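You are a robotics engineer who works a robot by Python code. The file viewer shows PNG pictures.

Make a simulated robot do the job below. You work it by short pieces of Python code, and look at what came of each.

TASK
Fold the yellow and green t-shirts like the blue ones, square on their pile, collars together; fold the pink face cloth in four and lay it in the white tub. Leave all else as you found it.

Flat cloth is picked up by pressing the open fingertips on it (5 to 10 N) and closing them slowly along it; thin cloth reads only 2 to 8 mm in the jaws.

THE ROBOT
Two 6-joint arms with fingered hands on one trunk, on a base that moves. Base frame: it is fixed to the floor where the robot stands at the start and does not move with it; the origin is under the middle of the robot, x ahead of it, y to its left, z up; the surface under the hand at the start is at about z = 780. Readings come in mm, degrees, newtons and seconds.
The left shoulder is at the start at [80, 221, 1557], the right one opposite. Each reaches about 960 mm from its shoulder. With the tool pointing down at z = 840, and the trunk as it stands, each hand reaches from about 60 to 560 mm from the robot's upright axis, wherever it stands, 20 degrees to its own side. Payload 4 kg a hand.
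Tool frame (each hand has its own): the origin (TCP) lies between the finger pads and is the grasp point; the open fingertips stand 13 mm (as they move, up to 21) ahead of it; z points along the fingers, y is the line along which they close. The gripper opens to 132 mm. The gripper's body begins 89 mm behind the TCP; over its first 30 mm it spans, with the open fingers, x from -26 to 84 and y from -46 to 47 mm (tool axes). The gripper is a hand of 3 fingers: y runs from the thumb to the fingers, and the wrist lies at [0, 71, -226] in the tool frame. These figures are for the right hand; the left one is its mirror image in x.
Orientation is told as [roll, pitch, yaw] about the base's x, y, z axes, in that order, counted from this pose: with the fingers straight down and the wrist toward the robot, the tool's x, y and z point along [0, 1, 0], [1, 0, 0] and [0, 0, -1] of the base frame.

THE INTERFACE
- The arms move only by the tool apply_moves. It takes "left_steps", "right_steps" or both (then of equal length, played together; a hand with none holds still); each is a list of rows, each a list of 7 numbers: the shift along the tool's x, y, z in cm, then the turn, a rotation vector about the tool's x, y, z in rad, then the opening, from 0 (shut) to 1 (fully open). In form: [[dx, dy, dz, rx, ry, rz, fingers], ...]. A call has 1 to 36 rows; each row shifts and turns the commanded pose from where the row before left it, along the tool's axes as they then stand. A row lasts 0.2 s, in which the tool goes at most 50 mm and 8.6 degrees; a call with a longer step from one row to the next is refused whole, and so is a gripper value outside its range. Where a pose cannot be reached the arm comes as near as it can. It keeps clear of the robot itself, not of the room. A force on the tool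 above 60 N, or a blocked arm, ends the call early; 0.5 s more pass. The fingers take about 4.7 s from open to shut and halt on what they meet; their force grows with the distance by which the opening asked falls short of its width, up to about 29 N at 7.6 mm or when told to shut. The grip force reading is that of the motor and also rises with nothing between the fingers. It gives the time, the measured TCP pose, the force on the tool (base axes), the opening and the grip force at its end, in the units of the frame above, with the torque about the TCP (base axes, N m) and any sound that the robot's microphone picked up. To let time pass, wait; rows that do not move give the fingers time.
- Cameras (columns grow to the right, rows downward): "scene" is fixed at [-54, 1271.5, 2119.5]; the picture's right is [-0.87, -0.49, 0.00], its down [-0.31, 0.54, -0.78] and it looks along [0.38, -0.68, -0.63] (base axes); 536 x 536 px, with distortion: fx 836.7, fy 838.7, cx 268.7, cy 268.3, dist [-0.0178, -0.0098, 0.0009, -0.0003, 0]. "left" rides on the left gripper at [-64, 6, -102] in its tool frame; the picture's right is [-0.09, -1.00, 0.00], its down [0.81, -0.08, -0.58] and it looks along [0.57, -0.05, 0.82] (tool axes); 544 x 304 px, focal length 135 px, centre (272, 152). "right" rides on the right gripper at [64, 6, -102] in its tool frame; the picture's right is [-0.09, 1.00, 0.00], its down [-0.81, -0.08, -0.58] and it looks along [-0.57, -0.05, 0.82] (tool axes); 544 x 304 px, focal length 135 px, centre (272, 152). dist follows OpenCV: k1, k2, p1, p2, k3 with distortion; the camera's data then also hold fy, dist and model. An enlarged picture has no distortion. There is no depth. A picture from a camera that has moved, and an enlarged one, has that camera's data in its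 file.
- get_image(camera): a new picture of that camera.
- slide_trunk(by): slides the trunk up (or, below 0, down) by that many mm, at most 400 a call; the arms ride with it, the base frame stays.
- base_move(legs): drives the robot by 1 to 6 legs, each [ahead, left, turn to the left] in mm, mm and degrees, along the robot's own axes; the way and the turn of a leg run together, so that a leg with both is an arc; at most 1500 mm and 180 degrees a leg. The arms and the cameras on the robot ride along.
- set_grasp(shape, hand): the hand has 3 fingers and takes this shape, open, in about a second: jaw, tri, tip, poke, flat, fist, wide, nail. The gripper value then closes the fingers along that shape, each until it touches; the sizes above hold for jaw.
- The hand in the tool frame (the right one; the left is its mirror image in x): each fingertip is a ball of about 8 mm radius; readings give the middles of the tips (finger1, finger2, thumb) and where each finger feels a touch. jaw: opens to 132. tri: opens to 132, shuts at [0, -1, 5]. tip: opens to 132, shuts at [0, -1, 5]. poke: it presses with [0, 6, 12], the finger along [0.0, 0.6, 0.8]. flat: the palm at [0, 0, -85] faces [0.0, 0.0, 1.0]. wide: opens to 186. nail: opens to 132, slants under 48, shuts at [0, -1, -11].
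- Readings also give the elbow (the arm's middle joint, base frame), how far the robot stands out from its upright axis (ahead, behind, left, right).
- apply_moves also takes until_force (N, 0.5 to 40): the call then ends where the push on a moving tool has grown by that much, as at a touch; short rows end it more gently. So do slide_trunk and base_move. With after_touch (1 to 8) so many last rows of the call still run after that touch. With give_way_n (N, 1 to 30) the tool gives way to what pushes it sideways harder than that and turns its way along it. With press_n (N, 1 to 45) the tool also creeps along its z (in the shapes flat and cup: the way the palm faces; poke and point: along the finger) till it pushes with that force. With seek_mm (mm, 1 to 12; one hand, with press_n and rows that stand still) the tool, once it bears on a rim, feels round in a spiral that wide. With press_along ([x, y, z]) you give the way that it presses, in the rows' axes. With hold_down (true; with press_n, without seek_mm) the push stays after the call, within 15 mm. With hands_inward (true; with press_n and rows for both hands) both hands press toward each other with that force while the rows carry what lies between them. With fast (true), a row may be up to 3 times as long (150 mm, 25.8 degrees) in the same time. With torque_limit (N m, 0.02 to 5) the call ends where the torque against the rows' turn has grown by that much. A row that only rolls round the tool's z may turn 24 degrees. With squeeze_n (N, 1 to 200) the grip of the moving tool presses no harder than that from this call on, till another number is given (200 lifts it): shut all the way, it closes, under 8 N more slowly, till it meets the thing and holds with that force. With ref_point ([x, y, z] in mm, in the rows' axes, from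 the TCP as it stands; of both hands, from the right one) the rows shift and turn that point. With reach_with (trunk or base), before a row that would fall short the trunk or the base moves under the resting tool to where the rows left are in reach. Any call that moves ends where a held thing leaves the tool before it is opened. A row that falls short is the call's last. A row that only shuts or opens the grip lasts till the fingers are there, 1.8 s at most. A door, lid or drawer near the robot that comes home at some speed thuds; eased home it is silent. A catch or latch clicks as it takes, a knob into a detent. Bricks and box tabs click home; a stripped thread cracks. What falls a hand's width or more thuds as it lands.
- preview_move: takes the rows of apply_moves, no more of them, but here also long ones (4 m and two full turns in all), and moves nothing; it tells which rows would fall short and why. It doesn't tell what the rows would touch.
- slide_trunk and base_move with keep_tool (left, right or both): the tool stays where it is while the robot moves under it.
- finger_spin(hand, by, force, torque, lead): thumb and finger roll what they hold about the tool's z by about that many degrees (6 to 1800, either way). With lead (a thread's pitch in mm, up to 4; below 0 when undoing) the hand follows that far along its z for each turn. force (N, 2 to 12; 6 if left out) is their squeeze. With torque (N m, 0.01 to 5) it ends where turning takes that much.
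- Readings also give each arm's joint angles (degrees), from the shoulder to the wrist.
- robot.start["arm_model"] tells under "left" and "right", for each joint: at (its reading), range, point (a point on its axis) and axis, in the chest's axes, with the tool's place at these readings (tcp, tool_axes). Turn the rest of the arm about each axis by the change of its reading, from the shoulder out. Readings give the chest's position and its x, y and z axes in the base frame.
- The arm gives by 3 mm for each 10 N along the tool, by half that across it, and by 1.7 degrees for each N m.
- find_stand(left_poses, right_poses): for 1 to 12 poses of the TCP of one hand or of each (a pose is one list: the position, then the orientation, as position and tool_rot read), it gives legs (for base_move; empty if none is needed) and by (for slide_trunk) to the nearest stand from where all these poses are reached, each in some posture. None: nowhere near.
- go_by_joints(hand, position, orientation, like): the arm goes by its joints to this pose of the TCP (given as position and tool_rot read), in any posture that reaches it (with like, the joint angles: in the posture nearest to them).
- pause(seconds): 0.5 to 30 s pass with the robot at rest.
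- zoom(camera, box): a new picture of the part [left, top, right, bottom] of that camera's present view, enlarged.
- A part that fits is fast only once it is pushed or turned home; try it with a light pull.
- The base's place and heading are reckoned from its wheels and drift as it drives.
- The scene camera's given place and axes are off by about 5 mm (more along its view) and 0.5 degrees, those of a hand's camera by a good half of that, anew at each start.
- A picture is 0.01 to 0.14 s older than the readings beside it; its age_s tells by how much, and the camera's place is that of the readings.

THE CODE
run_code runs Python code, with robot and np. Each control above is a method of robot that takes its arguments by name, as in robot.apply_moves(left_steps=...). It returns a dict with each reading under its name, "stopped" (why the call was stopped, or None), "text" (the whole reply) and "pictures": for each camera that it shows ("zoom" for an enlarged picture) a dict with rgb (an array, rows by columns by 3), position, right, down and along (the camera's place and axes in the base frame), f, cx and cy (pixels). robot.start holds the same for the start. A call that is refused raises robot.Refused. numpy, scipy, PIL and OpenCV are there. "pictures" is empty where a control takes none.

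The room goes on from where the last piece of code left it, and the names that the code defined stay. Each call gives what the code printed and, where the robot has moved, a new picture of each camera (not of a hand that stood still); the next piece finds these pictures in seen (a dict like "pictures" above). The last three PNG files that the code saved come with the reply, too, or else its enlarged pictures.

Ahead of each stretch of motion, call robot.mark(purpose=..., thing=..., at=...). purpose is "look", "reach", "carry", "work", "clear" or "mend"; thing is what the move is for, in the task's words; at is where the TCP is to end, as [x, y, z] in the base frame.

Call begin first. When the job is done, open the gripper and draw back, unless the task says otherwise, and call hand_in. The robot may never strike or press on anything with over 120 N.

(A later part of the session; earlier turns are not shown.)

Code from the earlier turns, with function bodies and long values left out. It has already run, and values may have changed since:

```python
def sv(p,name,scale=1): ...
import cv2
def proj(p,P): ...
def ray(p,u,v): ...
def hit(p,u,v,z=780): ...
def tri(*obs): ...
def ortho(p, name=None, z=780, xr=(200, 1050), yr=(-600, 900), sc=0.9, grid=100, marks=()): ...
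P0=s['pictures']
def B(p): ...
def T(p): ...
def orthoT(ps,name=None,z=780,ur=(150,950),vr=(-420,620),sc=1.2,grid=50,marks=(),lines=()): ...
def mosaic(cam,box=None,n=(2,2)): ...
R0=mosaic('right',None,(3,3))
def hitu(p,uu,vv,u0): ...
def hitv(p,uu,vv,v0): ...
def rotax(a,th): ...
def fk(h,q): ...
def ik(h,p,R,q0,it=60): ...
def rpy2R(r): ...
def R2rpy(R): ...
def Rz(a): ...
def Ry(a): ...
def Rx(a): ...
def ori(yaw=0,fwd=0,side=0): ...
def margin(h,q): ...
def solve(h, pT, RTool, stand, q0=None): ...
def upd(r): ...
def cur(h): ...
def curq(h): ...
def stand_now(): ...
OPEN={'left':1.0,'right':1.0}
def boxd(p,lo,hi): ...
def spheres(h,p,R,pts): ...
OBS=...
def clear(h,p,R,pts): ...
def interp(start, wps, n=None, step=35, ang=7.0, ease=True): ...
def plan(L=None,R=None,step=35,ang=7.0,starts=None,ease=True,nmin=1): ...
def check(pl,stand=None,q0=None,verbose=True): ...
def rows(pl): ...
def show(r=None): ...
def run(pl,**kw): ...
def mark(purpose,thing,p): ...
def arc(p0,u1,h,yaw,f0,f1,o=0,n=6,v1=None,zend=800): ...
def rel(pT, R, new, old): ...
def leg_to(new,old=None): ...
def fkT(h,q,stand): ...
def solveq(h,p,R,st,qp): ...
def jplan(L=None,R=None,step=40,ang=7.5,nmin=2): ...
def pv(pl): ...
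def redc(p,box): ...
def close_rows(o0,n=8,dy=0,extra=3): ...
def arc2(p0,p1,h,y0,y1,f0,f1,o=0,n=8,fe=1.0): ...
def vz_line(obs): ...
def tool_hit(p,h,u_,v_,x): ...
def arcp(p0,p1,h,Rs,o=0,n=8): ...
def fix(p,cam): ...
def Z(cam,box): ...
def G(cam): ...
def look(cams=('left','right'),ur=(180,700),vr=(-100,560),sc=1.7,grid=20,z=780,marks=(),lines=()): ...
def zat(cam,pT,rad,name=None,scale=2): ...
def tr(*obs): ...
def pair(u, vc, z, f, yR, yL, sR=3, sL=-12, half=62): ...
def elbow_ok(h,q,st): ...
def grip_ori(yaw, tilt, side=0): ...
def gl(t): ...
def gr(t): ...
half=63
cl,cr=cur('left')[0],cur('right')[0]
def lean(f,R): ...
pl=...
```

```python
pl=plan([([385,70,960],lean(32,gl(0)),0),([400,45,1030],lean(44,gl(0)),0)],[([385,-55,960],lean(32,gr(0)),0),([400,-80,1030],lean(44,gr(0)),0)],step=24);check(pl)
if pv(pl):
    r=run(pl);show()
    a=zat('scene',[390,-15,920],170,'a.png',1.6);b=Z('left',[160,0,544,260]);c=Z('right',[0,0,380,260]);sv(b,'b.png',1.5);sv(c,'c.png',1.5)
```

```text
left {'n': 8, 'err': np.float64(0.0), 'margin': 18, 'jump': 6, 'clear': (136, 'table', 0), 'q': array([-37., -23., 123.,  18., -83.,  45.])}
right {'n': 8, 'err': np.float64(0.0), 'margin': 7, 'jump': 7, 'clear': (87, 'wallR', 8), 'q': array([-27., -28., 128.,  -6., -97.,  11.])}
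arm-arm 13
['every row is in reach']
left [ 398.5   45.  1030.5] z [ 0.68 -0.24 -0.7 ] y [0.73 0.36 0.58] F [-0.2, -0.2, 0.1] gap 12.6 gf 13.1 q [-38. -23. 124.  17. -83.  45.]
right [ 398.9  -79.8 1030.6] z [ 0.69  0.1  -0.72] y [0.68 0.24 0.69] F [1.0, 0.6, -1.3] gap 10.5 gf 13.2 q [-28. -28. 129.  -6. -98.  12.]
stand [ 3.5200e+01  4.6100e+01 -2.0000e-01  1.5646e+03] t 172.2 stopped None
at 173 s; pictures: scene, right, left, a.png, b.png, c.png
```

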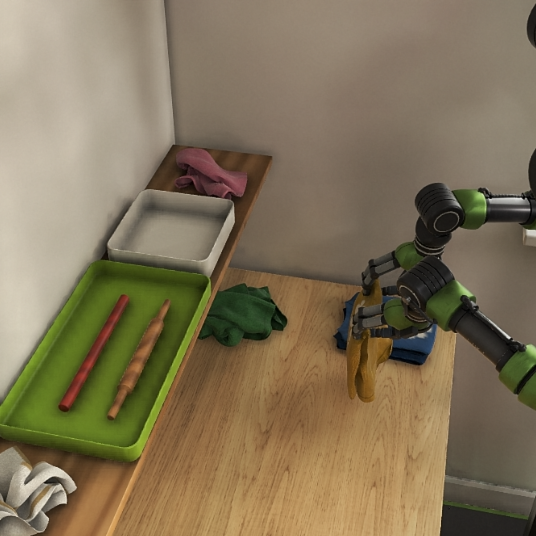

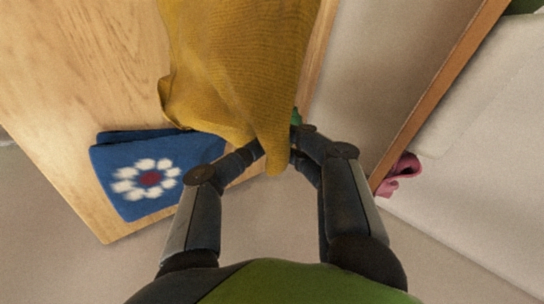

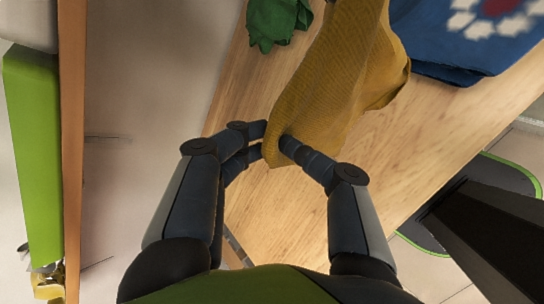

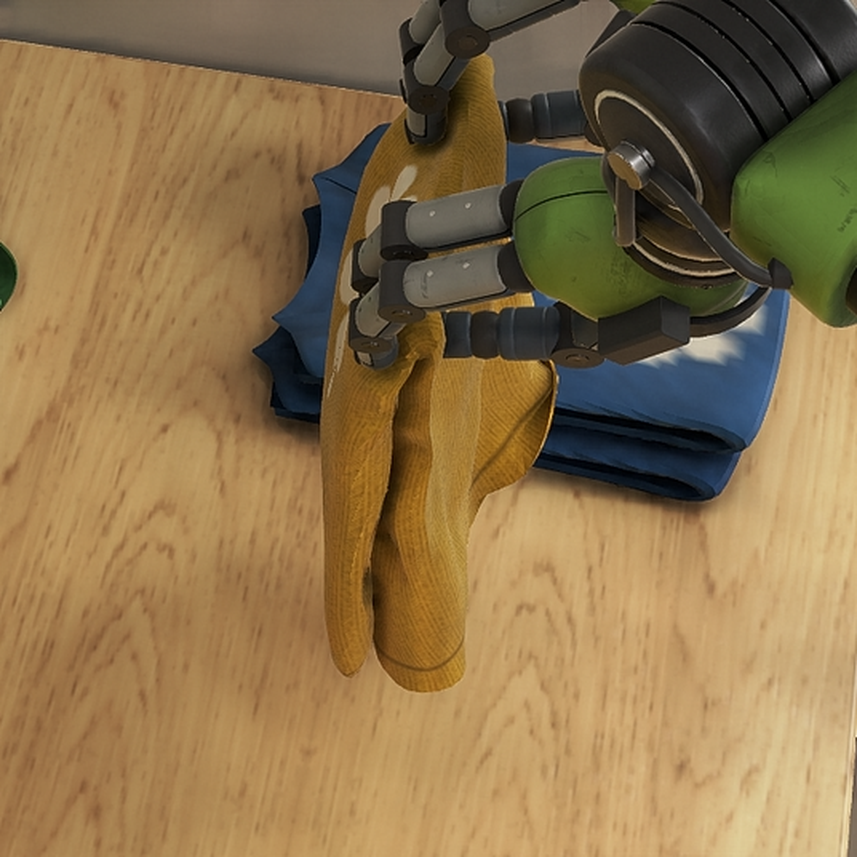

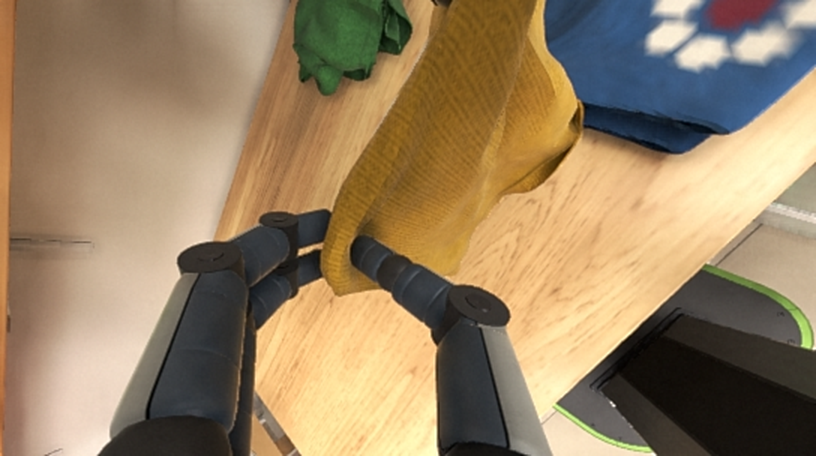

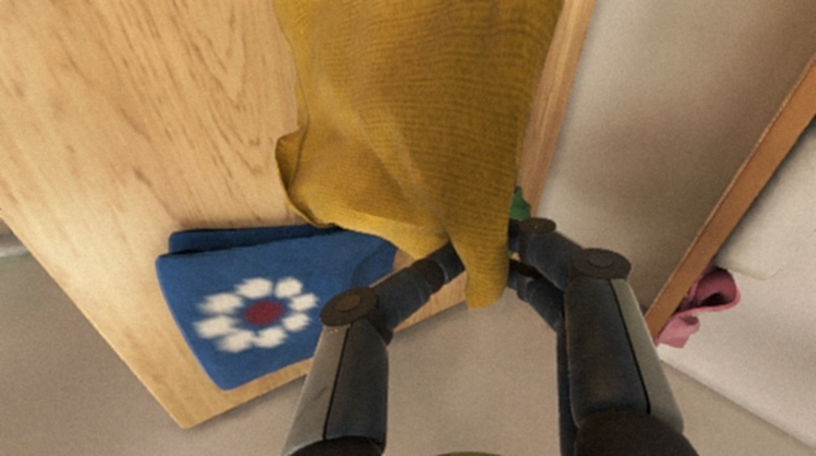

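```python
for nm,px in (('shoulder',(345,677)),('hem',(420,691))):
    print(nm,[np.round(hitv(a,px[0]/1.6,px[1]/1.6,v_)) for v_ in (50,65,80)])
a['s']=1.6;b['s']=1.5;c['s']=1.5
tr((a,556,365),(b,582,105));tr((a,488,490),(b,500,196))
new=(-35,-35,-12,1564.6);old=stand_now()
def after(h,new):
    c_=cur(h);return rel(c_[0],c_[1],stand_now(),new)
sL=after('left',new);sR=after('right',new);print(sL[0],sR[0])
def two(u,vc,z,f,half=62.5): return ([u,vc+half,z],lean(f,gl(0)),0),([u,vc-half,z],lean(f,gr(-1)),0)
W_=[two(470,-215,1050,46),two(530,-230,1040,46),two(488,-230,1022,46),two(390,-230,930,52),two(310,-230,862,58),two(272,-230,838,62)]
pl=plan([w[0] for w in W_],[w[1] for w in W_],starts={'left':sL+(0,),'right':sR+(0,)},step=25)
check(pl,new)
```

```text
shoulder [array([410.,  50., 843.]), array([409.,  65., 859.]), array([407.,  80., 875.])]
hem [array([380.,  50., 842.]), array([379.,  65., 858.]), array([378.,  80., 874.])]
[ 352. -123.  867.] [4.9 4.9]
[367. -41. 868.] [1.1 1.1]
[ 320.33881158 -110.37041188 1030.5       ] [ 295.20635985 -232.55981351 1030.6       ]
left {'n': 24, 'err': np.float64(0.2), 'margin': 24, 'jump': 12, 'clear': (57, 'table', 24), 'q': array([-72., -11.,  73., -27., -37., 106.])}
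right {'n': 24, 'err': np.float64(0.2), 'margin': 14, 'jump': 7, 'clear': (21, 'wallR', 0), 'q': array([  5., -30.,  87.,   6., -32., -35.])}
arm-arm 10
at 173 s; pictures: none, as the robot has not moved
```

```python
new=(-40,-22,-12,1564.6)
mark('carry','yellow t-shirt',[282,-299,838])
r=upd(robot.base_move(legs=[leg_to(new)]));show()
K=look(('right','left'),ur=(180,520),vr=(-420,-80),sc=2.5,z=780,grid=20)
a=zat('scene',[320,-160,920],200,'c.png',1.6)
```

```text
left [ 317.2  -96.4 1029.9] z [ 0.61 -0.37 -0.7 ] y [0.79 0.21 0.58] F [-0.4, -0.2, 0.5] gap 11.4 gf 13.2 q [-37. -23. 124.  18. -83.  45.]
right [ 292.3 -218.4 1030.3] z [ 0.7  -0.04 -0.72] y [0.72 0.1  0.69] F [1.0, -0.2, -1.0] gap 10.5 gf 13.4 q [-28. -28. 129.  -6. -98.  12.]
stand [ -38.9  -25.9  -12.  1564.6] t 175.0 stopped None
at 177 s; pictures: scene, right, left, a.png, b.png, c.png
```

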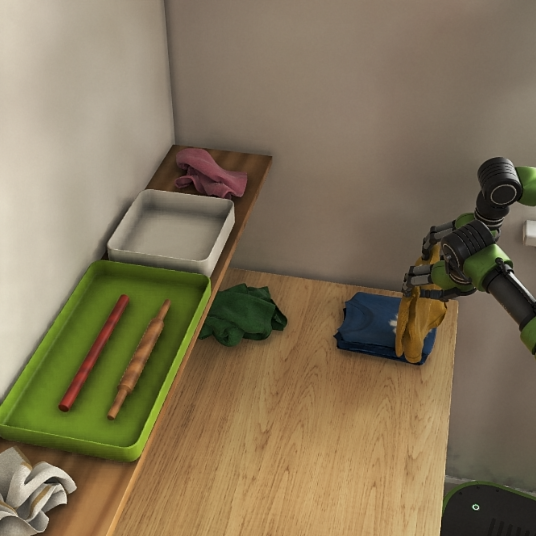

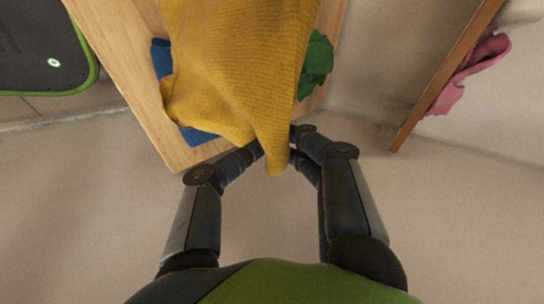

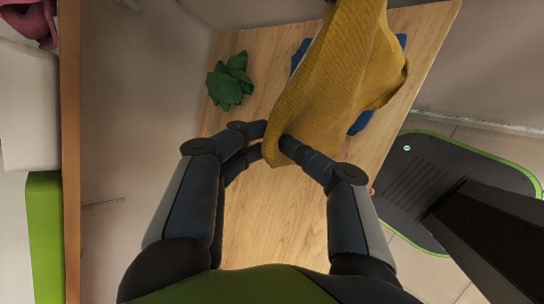

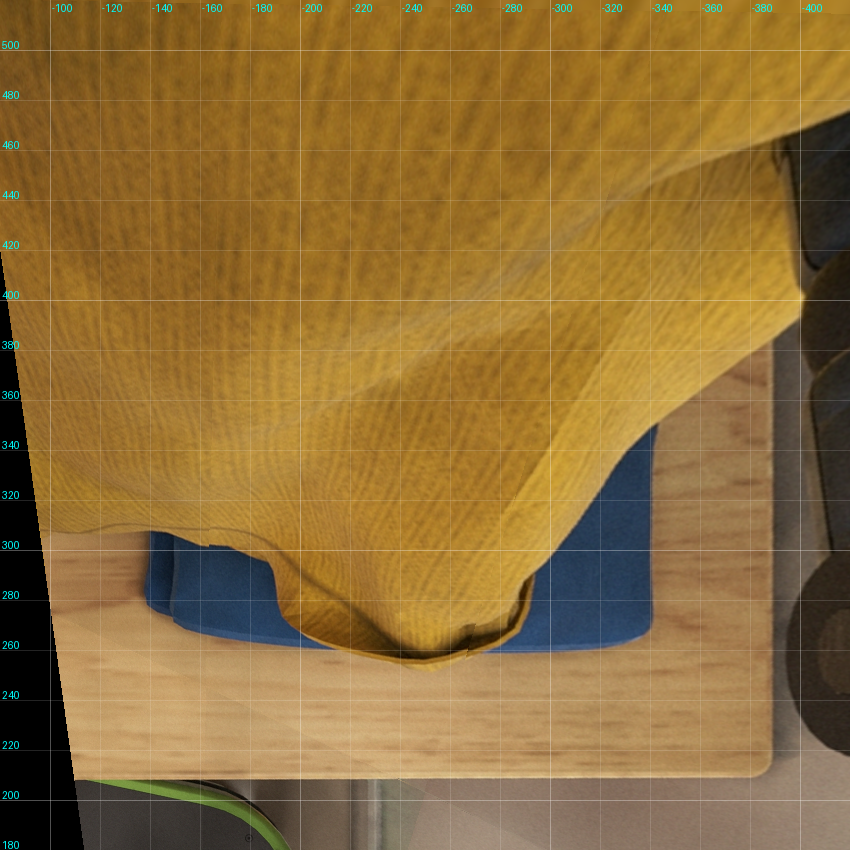

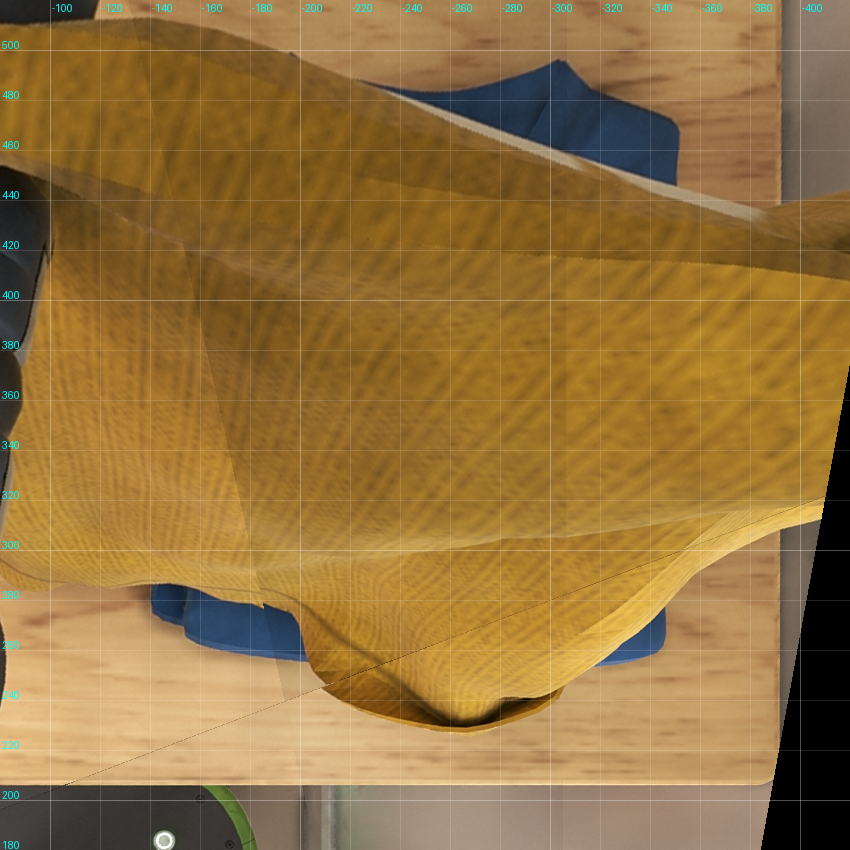

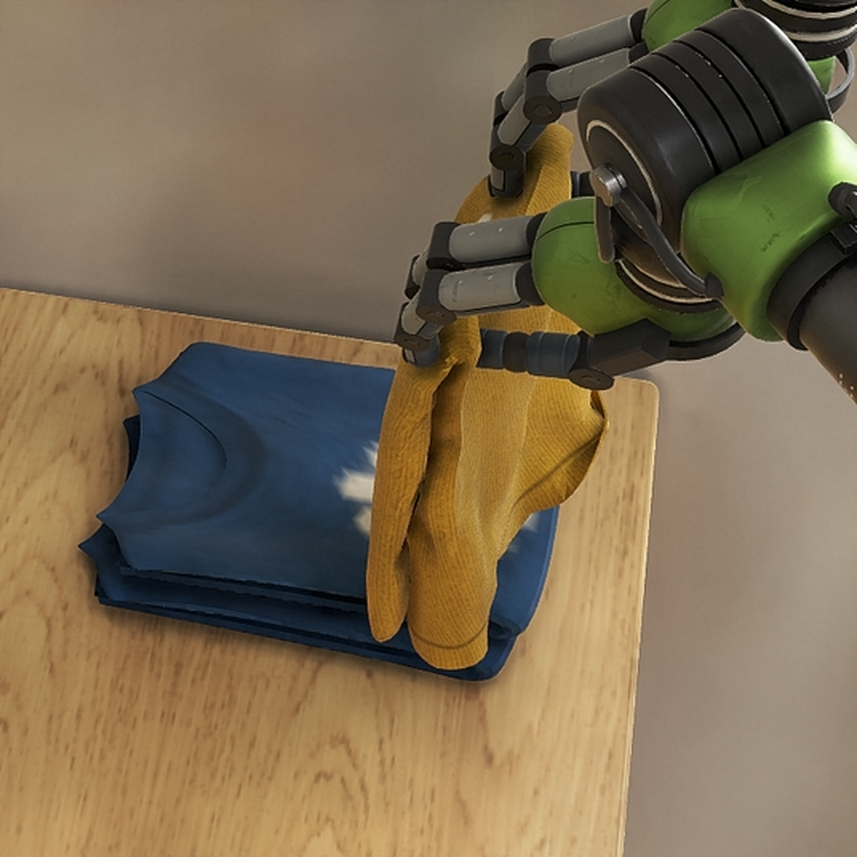

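```python
OBS['wallR']=([-900,-900,0],[1000,-397,3000])
vc=-238
W_=[two(420,-205,1035,45),two(500,vc+4,1028,45),two(524,vc,1010,46)]
pl=plan([w[0] for w in W_],[w[1] for w in W_],step=25);check(pl)
if pv(pl):
    r=run(pl)
    W_=[two(505,vc,990,47),two(465,vc,970,49),two(400,vc,920,53)]
    pl=plan([w[0] for w in W_],[w[1] for w in W_],step=18);check(pl)
    if pv(pl):
        r=run(pl);show()
        a=zat('scene',[410,-232,860],170,'a.png',1.8)
```

```text
left {'n': 12, 'err': np.float64(0.1), 'margin': 23, 'jump': 5, 'clear': (163, 'shelf', 12), 'q': array([-27.,   7.,  91.,  16., -78.,  45.])}
right {'n': 12, 'err': np.float64(0.2), 'margin': 17, 'jump': 6, 'clear': (31, 'wallR', 12), 'q': array([ -5.,   5.,  94.,  -3., -91., -21.])}
arm-arm 10
['every row is in reach']
left {'n': 10, 'err': np.float64(0.2), 'margin': 37, 'jump': 3, 'clear': (147, 'table', 10), 'q': array([-43.,  -7.,  88.,   6., -55.,  58.])}
right {'n': 10, 'err': np.float64(0.1), 'margin': 24, 'jump': 3, 'clear': (30, 'wallR', 0), 'q': array([ -1., -16.,  98.,  -1., -66., -24.])}
arm-arm 13
['every row is in reach']
left [ 400.3 -176.4  920.1] z [ 0.78 -0.23 -0.59] y [0.63 0.37 0.68] F [0.0, 0.2, 0.9] gap 11.1 gf 13.3 q [-44.  -6.  88.   6. -55.  59.]
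right [ 400.4 -300.9  919.7] z [ 0.81  0.11 -0.58] y [0.55 0.24 0.8 ] F [1.6, -0.1, -1.1] gap 10.5 gf 13.2 q [ -1. -16.  98.  -1. -66. -25.]
stand [ -39.   -26.   -12.  1564.6] t 182.7 stopped None
at 183 s; pictures: scene, right, left, a.png
```

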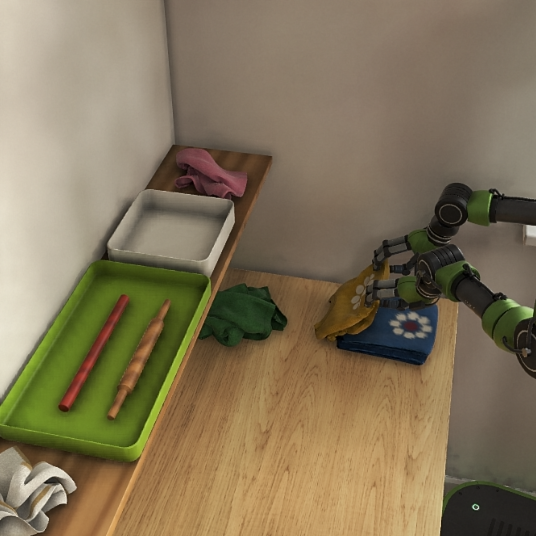

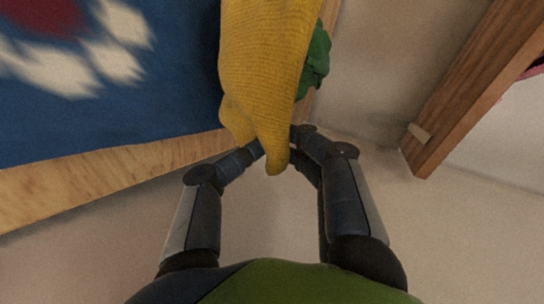

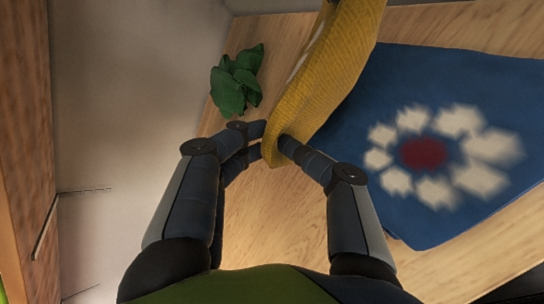

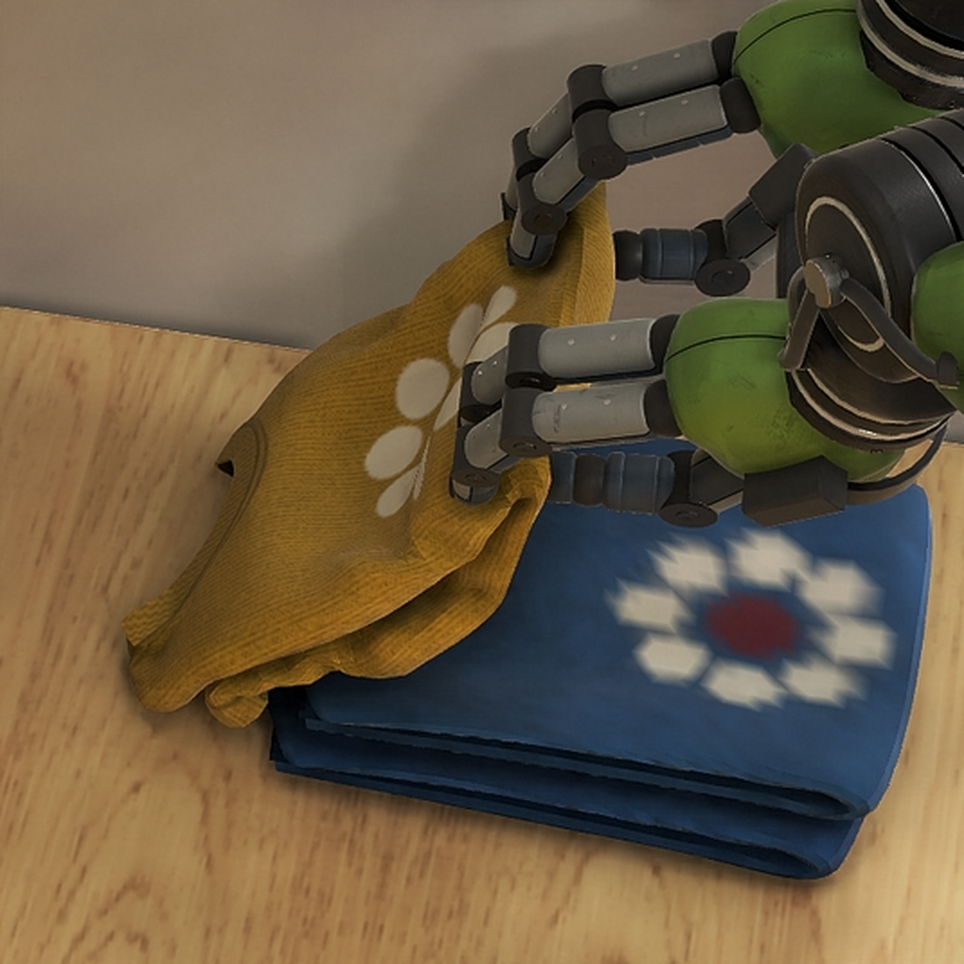

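```python
W_=[two(345,vc,905,56),two(305,vc,872,60),two(287,vc,846,62)]
pl=plan([w[0] for w in W_],[w[1] for w in W_],step=16);check(pl)
if pv(pl):
    r=run(pl);show()
    a=zat('scene',[380,-232,830],170,'c.png',1.8)
    K=look(('scene',),ur=(200,540),vr=(-400,-80),sc=2.5,z=835,grid=20)
```

```text
left {'n': 10, 'err': np.float64(0.2), 'margin': 38, 'jump': 5, 'clear': (65, 'table', 10), 'q': array([-69.,  -9.,  72., -24., -38., 100.])}
right {'n': 10, 'err': np.float64(0.1), 'margin': 38, 'jump': 4, 'clear': (30, 'wallR', 0), 'q': array([ 10., -28.,  87.,   8., -36., -41.])}
arm-arm 14
['every row is in reach']
left [ 287.2 -174.7  845.6] z [ 0.86 -0.24 -0.46] y [0.52 0.36 0.78] F [-0.7, 0.1, 1.3] gap 11.1 gf 13.3 q [-68.  -8.  72. -24. -37.  99.]
right [ 286.6 -299.6  846.3] z [ 0.88  0.11 -0.45] y [0.42 0.23 0.88] F [1.9, -0.4, -0.2] gap 10.5 gf 13.1 q [ 10. -28.  88.   9. -36. -42.]
stand [ -39.   -26.   -12.  1564.6] t 187.0 stopped None
at 188 s; pictures: scene, right, left, c.png, a.png
```

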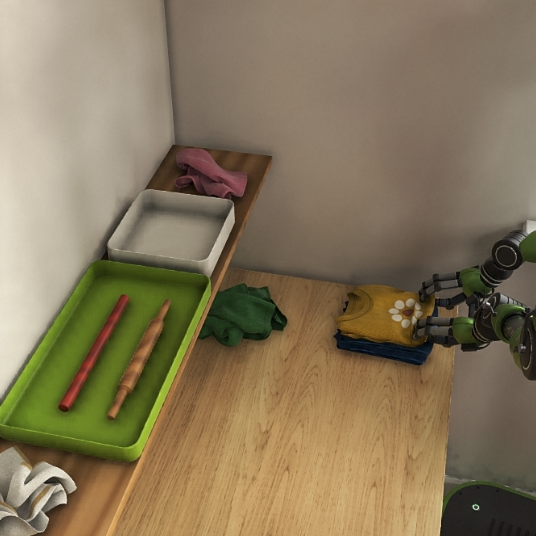

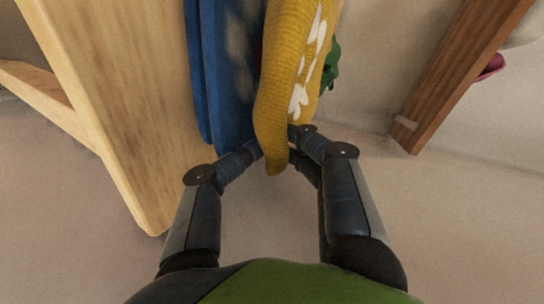

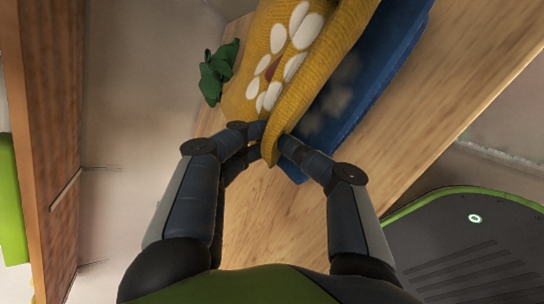

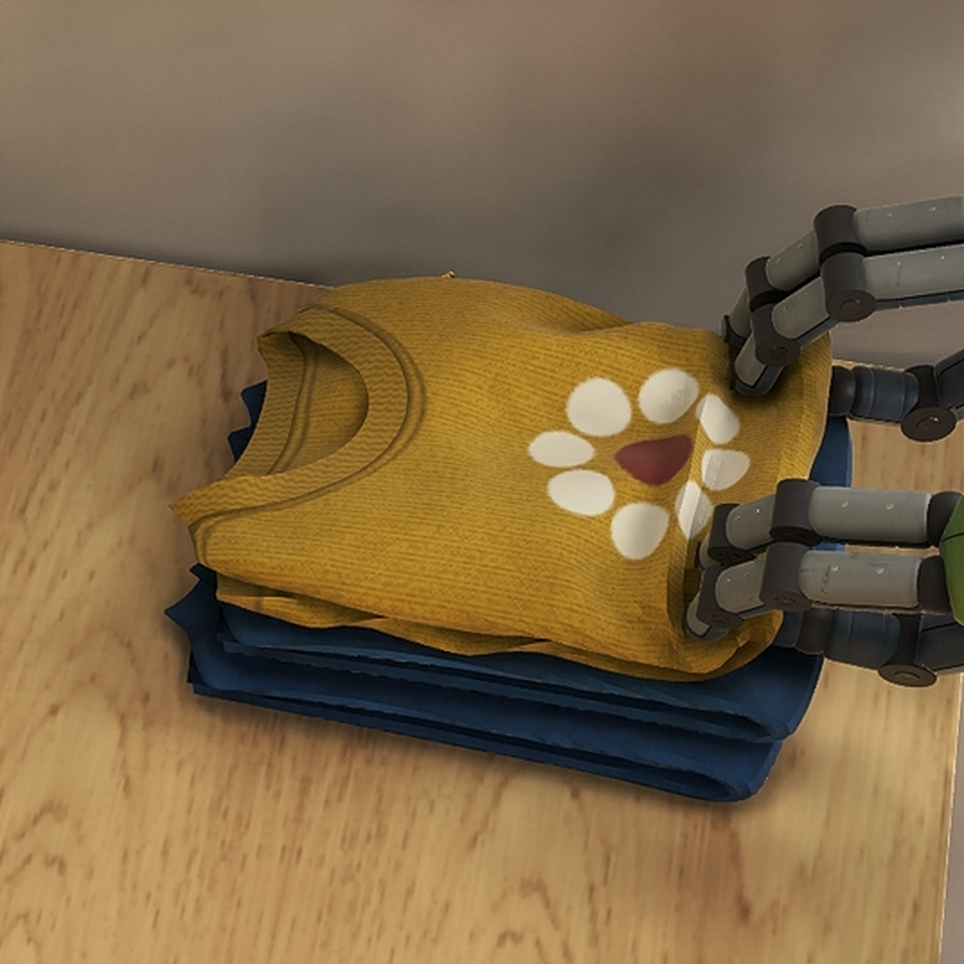

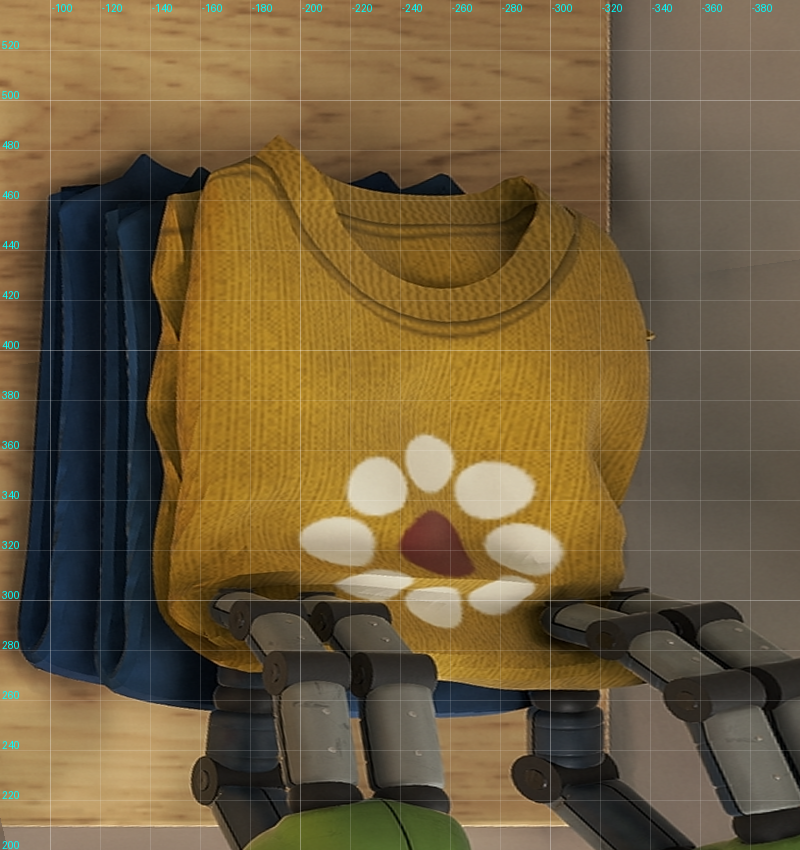

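```python
W_=[two(281,vc+1,844,63)]
r=run(plan([w[0] for w in W_],[w[1] for w in W_],step=10,nmin=2))
mark('clear','yellow t-shirt',[225,-295,860])
r=upd(robot.apply_moves(left_steps=[[0,0.2,0,0,0,0,0.2]],right_steps=[[0,0.2,0,0,0,0,0.2]]));OPEN.update(left=.2,right=.2)
def o_(w,o): return (w[0],w[1],o)
W_=[two(262,vc+1,845,63),two(236,vc+3,848,60),two(228,vc+15,885,52,66)]
pl=plan([o_(w[0],.2) for w in W_],[o_(w[1],.2) for w in W_],step=15);check(pl)
if pv(pl):
    r=run(pl);show()
    a=zat('scene',[380,-232,830],170,'c.png',1.8)
    K=look(('scene',),ur=(200,540),vr=(-400,-80),sc=2.5,z=835,grid=20)
```

```text
left {'n': 7, 'err': np.float64(0.1), 'margin': 29, 'jump': 6, 'clear': (64, 'table', 2), 'q': array([-74., -16.,  91., -11., -49.,  97.])}
right {'n': 7, 'err': np.float64(0.2), 'margin': 29, 'jump': 6, 'clear': (32, 'wallR', 2), 'q': array([  9., -37., 104.,   2., -52., -37.])}
arm-arm 14
["right hand would fall short: row 3, 4 (row 3: the arm would meet the robot's body; short by 9.0 mm and 1.0 degrees; another posture of the arm reaches the last pose; with reach_with the robot looks for a place from which the rows are in reach)"]
at 190 s; pictures: scene, right, left
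```

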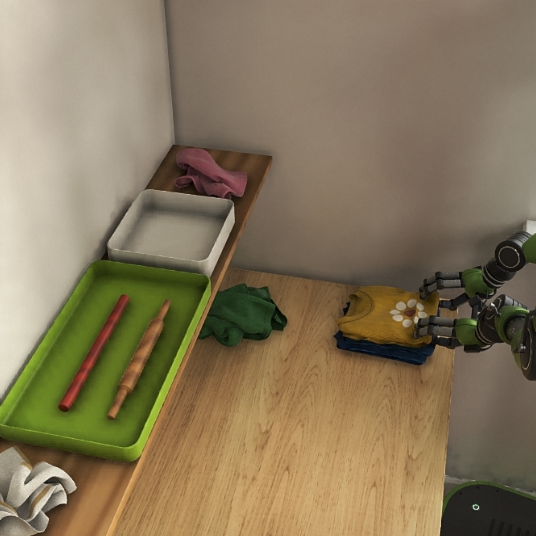

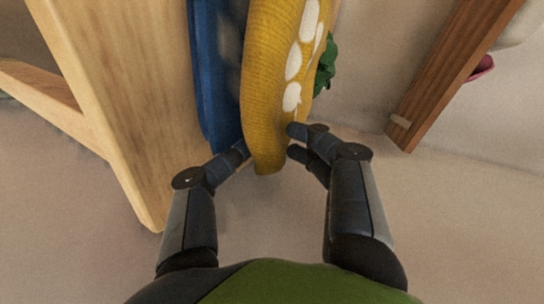

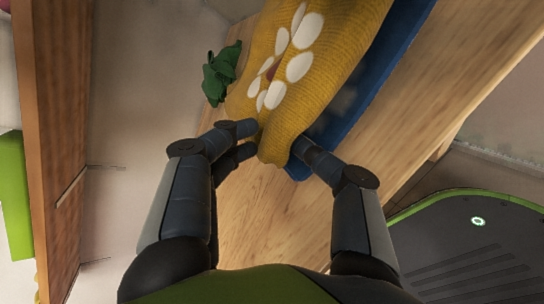

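```python
r=upd(robot.apply_moves(left_steps=[[0,0.55,0,0,0,0,0.28],[0,0.55,0,0,0,0,0.36]],right_steps=[[0,0.55,0,0,0,0,0.28],[0,0.55,0,0,0,0,0.36]]));OPEN.update(left=.36,right=.36)
cl,cr=cur('left')[0],cur('right')[0];print(cl,cr)
vc2=(cl[1]+cr[1])/2
W_=[two(268,vc2+1,856,58),two(246,vc2+6,858,52),two(238,vc2+22,905,46,66)]
pl=plan([o_(w[0],.36) for w in W_],[o_(w[1],.36) for w in W_],step=15);check(pl)
if pv(pl):
    r=run(pl);show()
    a=zat('scene',[380,-232,830],170,'c.png',1.8)
    K=look(('scene',),ur=(200,540),vr=(-400,-80),sc=2.5,z=835,grid=20)
```

```text
[ 287.1338624  -169.32319705  855.4       ] [ 287.99939945 -297.02793794  858.7       ]
left {'n': 8, 'err': np.float64(0.0), 'margin': 36, 'jump': 5, 'clear': (74, 'table', 0), 'q': array([-67., -19.,  99.,   0., -54.,  86.])}
right {'n': 8, 'err': np.float64(0.0), 'margin': 30, 'jump': 5, 'clear': (36, 'wallR', 1), 'q': array([ -0., -36., 110.,  -3., -65., -25.])}
arm-arm 14
['every row is in reach']
left [ 238.  -145.5  903.8] z [ 0.7  -0.24 -0.67] y [0.71 0.36 0.61] F [-0.4, 0.3, 0.3] gap 46.8 gf 0.0 q [-67. -19.  98.  -0. -55.  86.]
right [ 236.6 -276.9  902.2] z [ 0.72  0.11 -0.68] y [0.65 0.24 0.73] F [1.5, 0.0, -1.3] gap 47.1 gf 0.0 q [  0. -36. 110.  -2. -65. -26.]
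stand [ -39.   -26.   -12.  1564.6] t 193.5 stopped None
at 193 s; pictures: scene, right, left, c.png, a.png
```

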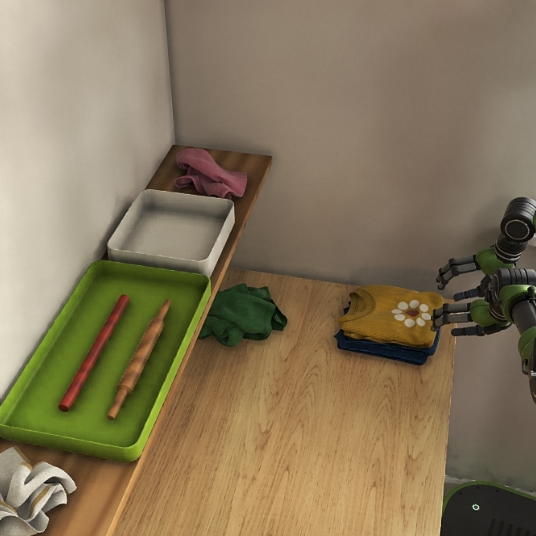

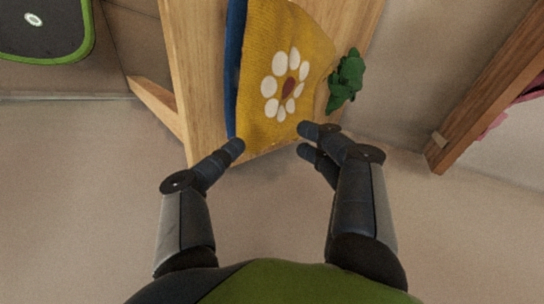

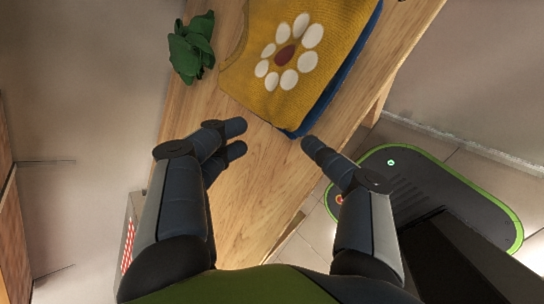

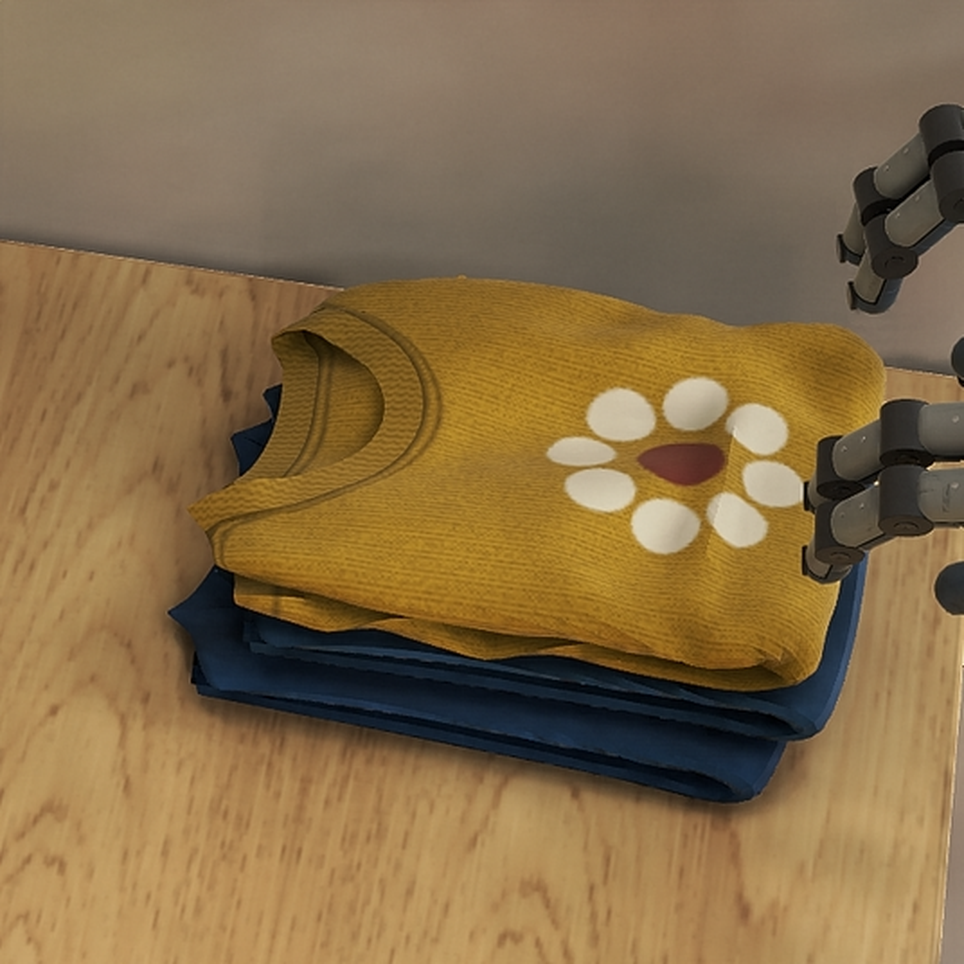

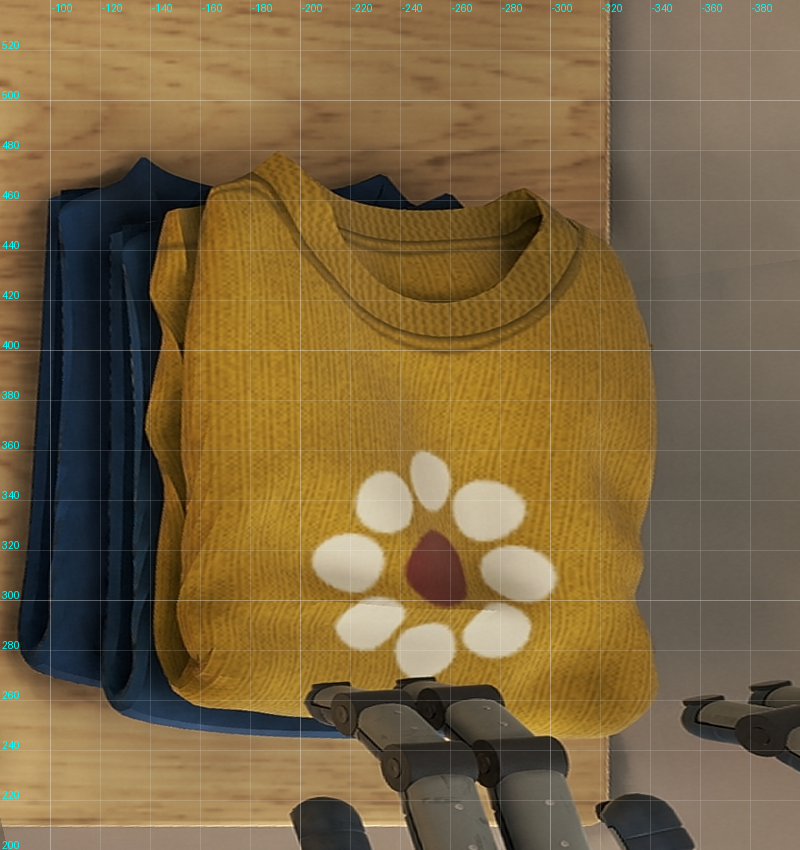

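```python
a=zat('scene',[715,-200,800],150,'a.png',2);b=zat('left',[715,-200,800],170,'b.png',2);c=zat('right',[715,-200,800],170,'c.png',2)
```

```text
at 193 s; pictures: a.png, b.png, c.png
```

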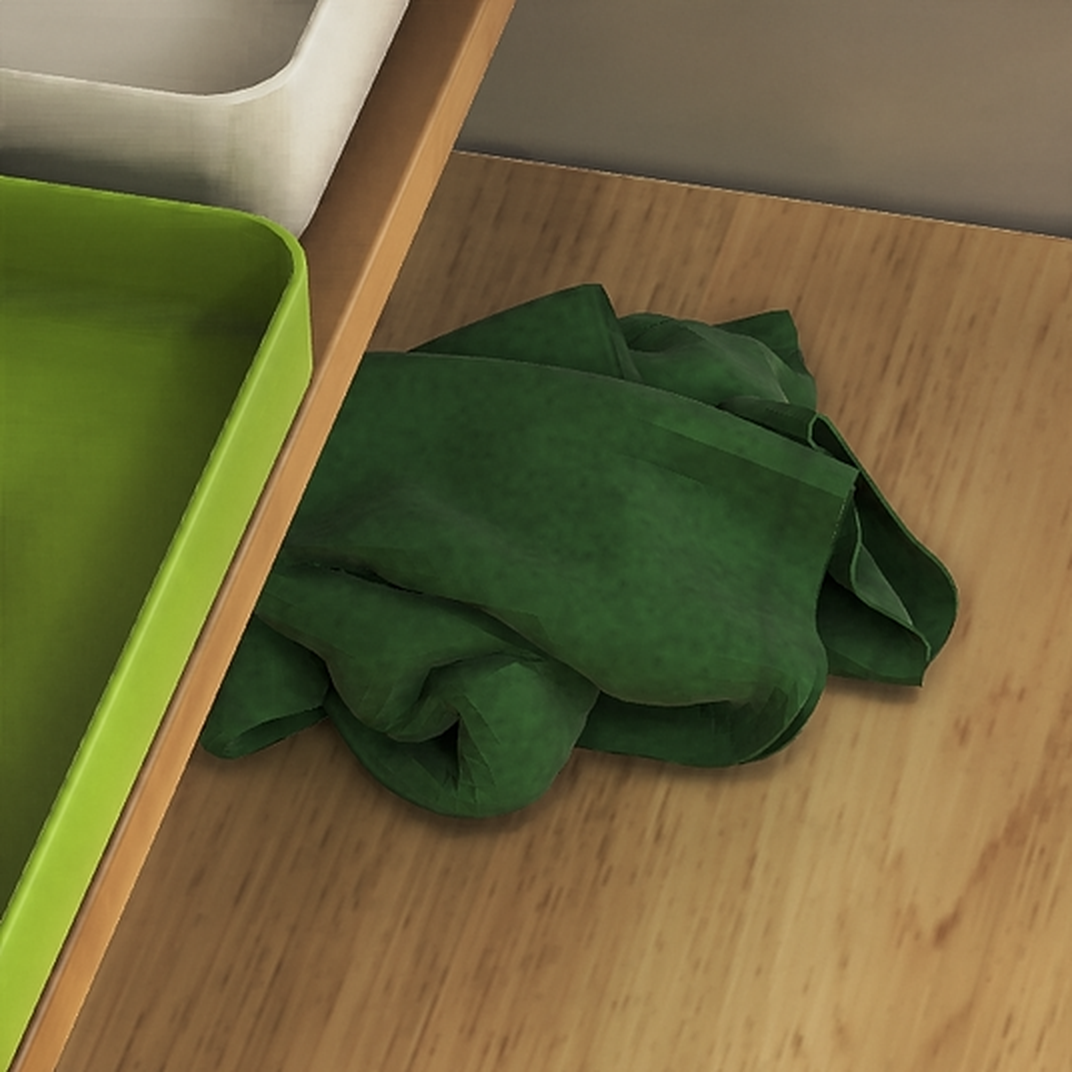

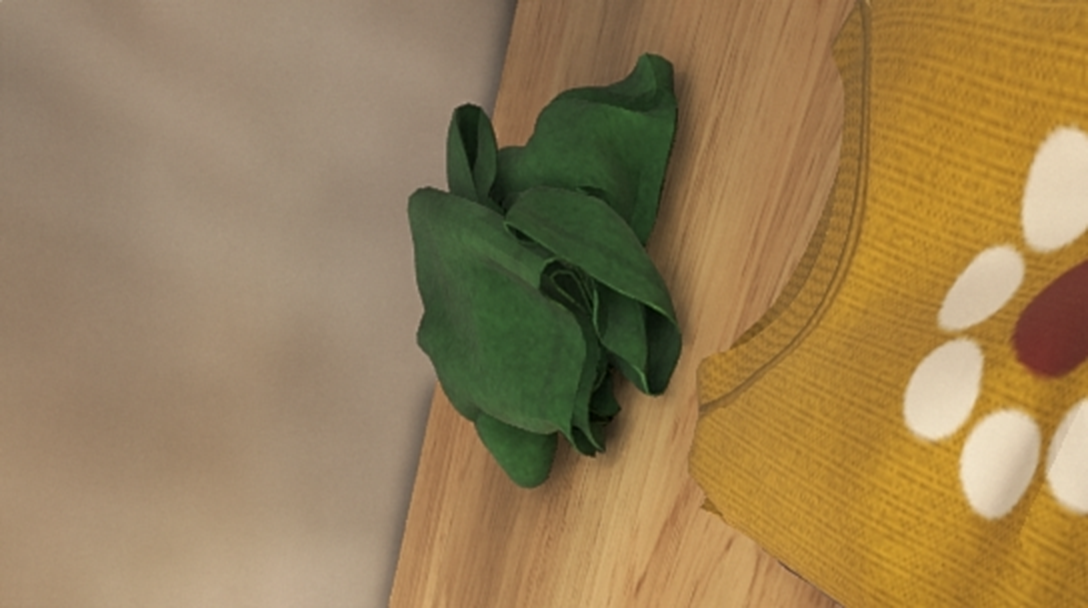

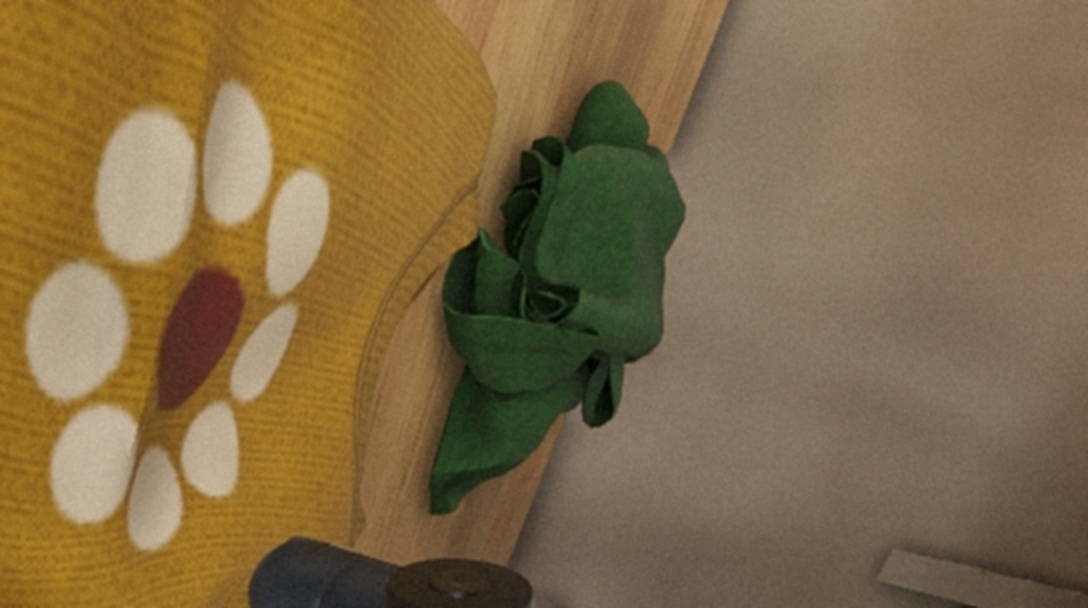

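```python
def enh(p,name=None,scale=2,clip=3.0,gam=0.6):
    im=p['rgb'] if isinstance(p,dict) else p
    x=(255*(np.clip(im/255.,0,1)**gam)).astype(np.uint8)
    lab=cv2.cvtColor(x,cv2.COLOR_RGB2LAB);lab[...,0]=cv2.createCLAHE(clip,(4,4)).apply(lab[...,0]);x=cv2.cvtColor(lab,cv2.COLOR_LAB2RGB)
    if name: sv(x,name,scale)
    return x
def zen(cam,pT,rad,name,scale=2,n=1,**k):
    zs=[zat(cam,pT,rad) for i in range(n)];z=zs[0];z['rgb']=np.mean([q['rgb'] for q in zs],0);z['s']=scale;enh(z,name,scale,**k);z['rgb']=z['rgb'].astype(np.uint8);return z
a=zen('scene',[690,-190,810],100,'a.png',2,n=4);b=zen('left',[660,-190,810],90,'b.png',2,n=4)
enh(np.array(orthoT([P0['right']]+R0,None,z=815,ur=(570,850),vr=(-330,-100),sc=3.5,grid=20)),'c.png',1)
```

```text
at 193 s; pictures: a.png, b.png, c.png
```

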